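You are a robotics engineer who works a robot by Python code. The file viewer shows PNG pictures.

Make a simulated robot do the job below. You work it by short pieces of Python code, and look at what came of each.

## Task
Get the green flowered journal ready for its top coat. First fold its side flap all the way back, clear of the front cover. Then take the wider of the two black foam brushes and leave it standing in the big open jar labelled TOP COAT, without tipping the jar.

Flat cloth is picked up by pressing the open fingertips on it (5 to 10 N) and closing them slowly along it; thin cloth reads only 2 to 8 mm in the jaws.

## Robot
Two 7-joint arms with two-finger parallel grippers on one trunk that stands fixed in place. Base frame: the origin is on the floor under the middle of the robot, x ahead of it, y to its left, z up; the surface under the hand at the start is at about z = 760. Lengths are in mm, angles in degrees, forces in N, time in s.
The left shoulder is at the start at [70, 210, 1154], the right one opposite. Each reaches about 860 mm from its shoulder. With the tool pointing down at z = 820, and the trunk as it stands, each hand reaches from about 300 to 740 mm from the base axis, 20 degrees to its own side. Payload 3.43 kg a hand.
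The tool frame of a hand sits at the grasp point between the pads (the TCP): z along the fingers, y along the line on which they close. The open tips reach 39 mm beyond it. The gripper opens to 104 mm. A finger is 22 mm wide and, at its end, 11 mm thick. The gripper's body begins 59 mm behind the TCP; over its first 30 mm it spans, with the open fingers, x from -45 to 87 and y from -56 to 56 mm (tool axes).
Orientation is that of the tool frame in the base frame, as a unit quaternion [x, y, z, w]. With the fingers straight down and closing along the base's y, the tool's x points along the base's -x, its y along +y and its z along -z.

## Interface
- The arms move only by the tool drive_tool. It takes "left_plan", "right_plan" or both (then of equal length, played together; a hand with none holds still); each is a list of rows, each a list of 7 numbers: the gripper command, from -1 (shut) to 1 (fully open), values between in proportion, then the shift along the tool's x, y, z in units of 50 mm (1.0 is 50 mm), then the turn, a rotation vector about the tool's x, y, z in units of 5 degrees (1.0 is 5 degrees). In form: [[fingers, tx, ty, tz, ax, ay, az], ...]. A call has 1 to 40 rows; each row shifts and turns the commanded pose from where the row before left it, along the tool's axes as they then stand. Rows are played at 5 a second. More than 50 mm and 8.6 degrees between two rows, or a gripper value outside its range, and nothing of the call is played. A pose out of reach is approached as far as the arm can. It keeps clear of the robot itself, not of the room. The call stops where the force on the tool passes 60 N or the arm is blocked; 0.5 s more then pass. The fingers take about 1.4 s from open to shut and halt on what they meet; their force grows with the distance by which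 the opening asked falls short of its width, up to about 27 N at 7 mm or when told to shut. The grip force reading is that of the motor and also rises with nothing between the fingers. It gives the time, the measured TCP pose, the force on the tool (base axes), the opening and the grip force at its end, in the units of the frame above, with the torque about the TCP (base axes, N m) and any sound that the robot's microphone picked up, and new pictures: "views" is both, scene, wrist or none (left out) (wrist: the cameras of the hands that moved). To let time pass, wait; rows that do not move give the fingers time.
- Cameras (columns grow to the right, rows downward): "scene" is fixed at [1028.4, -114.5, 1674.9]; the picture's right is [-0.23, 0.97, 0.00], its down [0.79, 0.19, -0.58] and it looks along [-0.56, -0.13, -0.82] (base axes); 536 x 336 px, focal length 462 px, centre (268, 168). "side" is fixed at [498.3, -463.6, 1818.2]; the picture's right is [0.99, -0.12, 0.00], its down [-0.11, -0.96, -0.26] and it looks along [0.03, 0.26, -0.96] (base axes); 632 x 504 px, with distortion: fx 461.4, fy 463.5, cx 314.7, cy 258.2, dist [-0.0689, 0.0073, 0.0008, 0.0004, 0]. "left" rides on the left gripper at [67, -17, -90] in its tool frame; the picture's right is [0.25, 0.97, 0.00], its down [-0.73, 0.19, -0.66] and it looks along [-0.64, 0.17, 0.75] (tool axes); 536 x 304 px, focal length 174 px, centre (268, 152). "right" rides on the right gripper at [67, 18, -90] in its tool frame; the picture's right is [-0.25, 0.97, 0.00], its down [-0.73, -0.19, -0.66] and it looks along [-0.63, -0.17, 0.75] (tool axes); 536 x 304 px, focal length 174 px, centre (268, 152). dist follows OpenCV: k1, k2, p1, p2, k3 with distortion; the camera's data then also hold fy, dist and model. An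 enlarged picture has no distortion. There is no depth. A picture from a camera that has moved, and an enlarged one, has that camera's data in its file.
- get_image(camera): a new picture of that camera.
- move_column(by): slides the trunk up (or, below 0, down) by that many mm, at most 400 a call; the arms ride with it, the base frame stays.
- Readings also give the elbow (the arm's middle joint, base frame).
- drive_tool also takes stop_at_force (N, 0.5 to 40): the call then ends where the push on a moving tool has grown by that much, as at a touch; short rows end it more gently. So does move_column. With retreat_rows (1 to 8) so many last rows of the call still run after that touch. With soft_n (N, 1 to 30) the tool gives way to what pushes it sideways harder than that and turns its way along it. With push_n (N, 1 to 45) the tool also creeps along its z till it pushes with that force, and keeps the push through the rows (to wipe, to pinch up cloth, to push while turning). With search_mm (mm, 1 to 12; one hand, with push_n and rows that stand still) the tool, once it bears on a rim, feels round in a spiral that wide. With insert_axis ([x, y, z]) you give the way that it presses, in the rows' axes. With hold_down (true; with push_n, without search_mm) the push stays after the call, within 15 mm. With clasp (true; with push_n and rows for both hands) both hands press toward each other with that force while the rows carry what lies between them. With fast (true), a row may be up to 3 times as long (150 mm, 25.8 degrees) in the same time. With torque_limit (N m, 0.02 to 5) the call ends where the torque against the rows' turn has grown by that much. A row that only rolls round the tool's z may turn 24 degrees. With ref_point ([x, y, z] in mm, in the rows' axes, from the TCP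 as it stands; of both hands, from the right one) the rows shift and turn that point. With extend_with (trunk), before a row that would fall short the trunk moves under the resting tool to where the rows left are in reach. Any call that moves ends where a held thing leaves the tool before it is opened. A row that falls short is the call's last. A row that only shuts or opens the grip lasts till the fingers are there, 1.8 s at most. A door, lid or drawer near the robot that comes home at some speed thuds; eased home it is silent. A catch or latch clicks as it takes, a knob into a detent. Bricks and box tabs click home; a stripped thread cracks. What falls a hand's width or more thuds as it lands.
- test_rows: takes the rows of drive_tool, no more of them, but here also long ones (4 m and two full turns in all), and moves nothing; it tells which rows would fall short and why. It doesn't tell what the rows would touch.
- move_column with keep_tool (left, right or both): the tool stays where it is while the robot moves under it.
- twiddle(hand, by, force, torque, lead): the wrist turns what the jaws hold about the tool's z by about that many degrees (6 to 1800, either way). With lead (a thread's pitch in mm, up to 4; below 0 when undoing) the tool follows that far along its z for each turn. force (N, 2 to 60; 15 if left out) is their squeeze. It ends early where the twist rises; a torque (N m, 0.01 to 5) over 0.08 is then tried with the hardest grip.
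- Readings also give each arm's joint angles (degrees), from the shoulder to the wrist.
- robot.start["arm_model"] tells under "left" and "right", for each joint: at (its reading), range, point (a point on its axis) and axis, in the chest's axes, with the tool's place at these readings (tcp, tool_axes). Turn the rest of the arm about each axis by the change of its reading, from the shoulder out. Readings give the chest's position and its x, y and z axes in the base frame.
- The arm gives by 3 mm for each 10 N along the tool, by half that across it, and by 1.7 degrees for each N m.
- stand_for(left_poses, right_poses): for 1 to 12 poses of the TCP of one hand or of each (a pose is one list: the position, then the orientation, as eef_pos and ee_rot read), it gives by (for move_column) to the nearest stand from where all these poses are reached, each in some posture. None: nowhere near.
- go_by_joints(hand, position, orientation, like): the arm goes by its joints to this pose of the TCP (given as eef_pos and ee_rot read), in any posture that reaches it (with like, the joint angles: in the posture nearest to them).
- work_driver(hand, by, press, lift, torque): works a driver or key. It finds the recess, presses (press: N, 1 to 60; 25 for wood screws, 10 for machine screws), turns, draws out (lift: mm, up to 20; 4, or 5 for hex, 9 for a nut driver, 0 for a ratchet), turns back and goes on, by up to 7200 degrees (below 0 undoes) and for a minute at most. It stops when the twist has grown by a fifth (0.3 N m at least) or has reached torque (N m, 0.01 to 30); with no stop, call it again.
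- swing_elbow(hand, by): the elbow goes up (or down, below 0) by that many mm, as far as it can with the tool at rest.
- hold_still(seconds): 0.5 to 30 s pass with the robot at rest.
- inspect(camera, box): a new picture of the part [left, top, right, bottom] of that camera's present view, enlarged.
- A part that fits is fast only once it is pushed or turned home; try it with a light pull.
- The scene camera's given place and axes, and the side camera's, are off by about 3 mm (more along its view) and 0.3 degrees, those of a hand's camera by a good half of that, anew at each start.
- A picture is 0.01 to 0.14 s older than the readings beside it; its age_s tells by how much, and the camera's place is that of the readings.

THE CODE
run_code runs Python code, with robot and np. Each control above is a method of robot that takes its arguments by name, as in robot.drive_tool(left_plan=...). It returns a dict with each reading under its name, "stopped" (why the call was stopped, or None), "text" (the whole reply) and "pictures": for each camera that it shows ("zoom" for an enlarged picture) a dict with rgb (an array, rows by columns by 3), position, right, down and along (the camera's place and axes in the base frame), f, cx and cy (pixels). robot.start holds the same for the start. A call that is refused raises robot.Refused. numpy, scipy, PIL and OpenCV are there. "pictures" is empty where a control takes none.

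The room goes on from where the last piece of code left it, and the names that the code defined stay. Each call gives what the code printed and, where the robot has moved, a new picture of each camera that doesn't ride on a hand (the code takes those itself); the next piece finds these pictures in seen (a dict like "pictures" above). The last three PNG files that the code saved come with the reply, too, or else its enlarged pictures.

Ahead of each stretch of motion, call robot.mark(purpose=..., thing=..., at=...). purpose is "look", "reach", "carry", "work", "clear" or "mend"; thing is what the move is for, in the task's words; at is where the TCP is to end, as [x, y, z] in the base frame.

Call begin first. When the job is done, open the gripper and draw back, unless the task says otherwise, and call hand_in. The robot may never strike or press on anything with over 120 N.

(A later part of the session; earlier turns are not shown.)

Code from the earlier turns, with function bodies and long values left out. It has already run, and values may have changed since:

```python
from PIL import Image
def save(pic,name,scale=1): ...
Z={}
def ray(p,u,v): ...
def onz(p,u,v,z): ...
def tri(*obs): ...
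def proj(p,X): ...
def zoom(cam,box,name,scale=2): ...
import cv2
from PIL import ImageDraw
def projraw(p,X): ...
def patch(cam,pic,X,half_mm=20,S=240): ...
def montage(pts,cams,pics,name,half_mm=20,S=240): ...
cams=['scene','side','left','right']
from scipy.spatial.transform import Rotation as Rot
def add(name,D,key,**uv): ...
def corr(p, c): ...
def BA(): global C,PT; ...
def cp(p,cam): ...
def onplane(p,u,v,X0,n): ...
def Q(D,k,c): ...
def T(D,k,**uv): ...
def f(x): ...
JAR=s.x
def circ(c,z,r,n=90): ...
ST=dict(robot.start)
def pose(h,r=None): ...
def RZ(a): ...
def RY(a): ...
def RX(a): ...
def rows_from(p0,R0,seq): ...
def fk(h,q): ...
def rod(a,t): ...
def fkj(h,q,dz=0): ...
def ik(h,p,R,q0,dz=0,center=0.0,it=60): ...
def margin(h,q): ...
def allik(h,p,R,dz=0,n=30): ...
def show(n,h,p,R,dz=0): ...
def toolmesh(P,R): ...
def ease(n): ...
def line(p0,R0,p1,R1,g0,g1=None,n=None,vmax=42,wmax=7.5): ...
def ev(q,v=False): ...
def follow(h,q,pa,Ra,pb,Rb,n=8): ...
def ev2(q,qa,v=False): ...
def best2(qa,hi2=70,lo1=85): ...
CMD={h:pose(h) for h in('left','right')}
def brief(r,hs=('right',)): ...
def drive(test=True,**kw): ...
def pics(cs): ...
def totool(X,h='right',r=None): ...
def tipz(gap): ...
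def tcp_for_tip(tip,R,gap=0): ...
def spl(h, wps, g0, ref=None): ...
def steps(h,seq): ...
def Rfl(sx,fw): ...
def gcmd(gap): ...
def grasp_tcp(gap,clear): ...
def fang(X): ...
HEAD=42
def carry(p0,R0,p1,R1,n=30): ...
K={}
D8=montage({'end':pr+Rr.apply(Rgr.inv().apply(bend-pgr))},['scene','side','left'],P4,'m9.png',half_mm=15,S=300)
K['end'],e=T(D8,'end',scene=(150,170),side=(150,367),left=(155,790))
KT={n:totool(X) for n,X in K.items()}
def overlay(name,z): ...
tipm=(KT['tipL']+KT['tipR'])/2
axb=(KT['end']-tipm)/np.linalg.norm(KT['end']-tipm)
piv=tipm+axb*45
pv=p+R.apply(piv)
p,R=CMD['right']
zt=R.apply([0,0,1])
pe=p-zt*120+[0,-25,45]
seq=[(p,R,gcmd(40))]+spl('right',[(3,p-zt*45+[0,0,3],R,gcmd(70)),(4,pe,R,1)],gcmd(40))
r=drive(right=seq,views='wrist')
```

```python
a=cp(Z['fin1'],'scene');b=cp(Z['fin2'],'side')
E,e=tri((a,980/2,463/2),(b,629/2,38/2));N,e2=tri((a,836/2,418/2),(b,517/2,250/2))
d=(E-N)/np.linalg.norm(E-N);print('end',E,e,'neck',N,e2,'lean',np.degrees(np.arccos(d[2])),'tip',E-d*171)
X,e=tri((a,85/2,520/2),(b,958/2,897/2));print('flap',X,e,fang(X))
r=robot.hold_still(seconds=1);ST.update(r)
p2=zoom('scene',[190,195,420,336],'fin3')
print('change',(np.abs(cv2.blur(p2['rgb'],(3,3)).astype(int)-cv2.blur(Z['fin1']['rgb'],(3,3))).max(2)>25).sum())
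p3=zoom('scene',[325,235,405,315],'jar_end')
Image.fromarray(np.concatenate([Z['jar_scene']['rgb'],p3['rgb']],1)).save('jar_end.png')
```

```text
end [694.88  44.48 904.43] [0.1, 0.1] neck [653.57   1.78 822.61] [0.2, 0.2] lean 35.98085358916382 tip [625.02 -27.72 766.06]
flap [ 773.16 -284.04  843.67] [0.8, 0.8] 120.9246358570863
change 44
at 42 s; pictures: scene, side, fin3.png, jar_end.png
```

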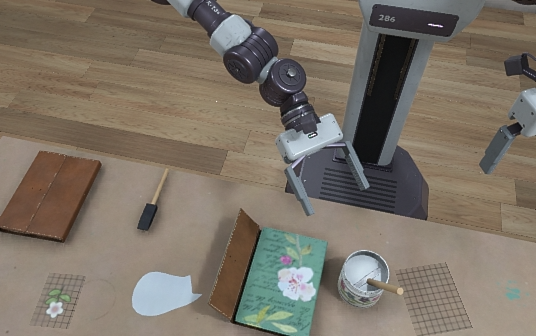

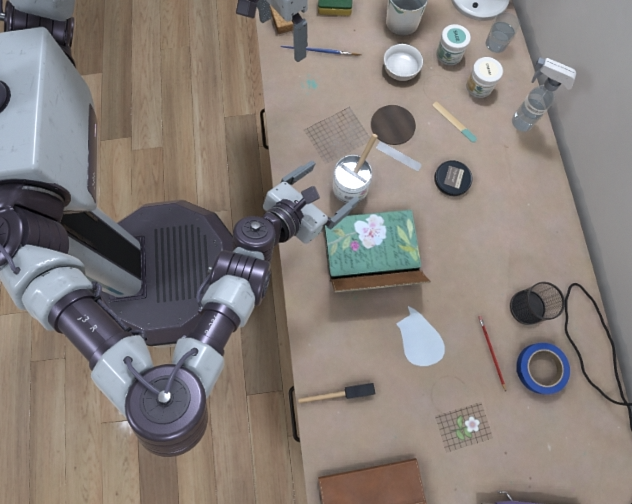

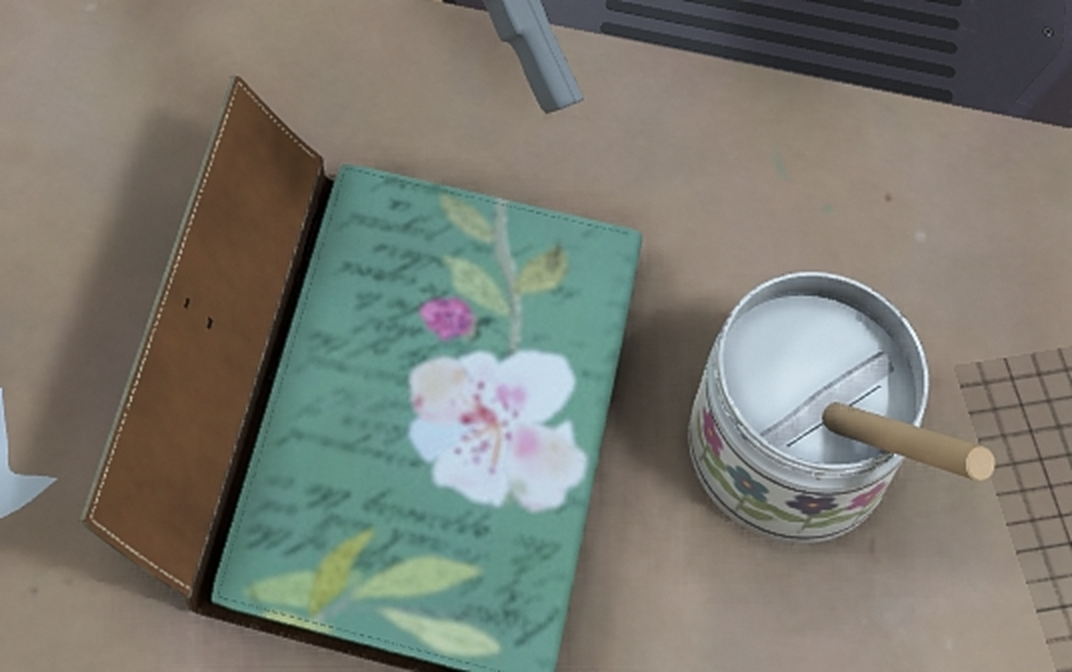

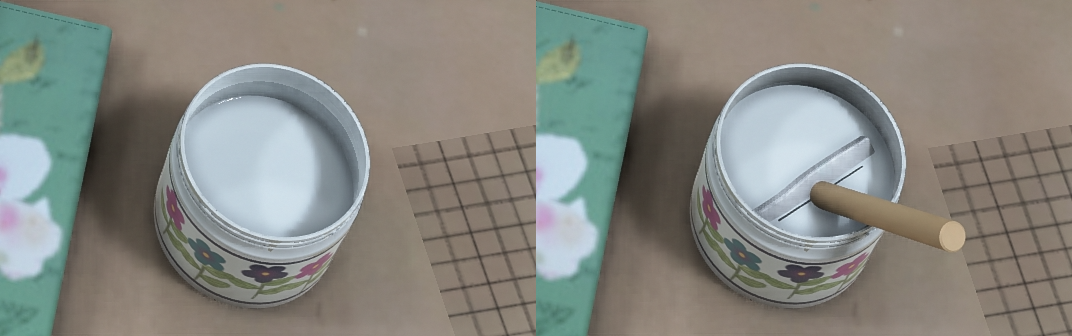

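Request:
hand_in()

```text
Handed in.
```

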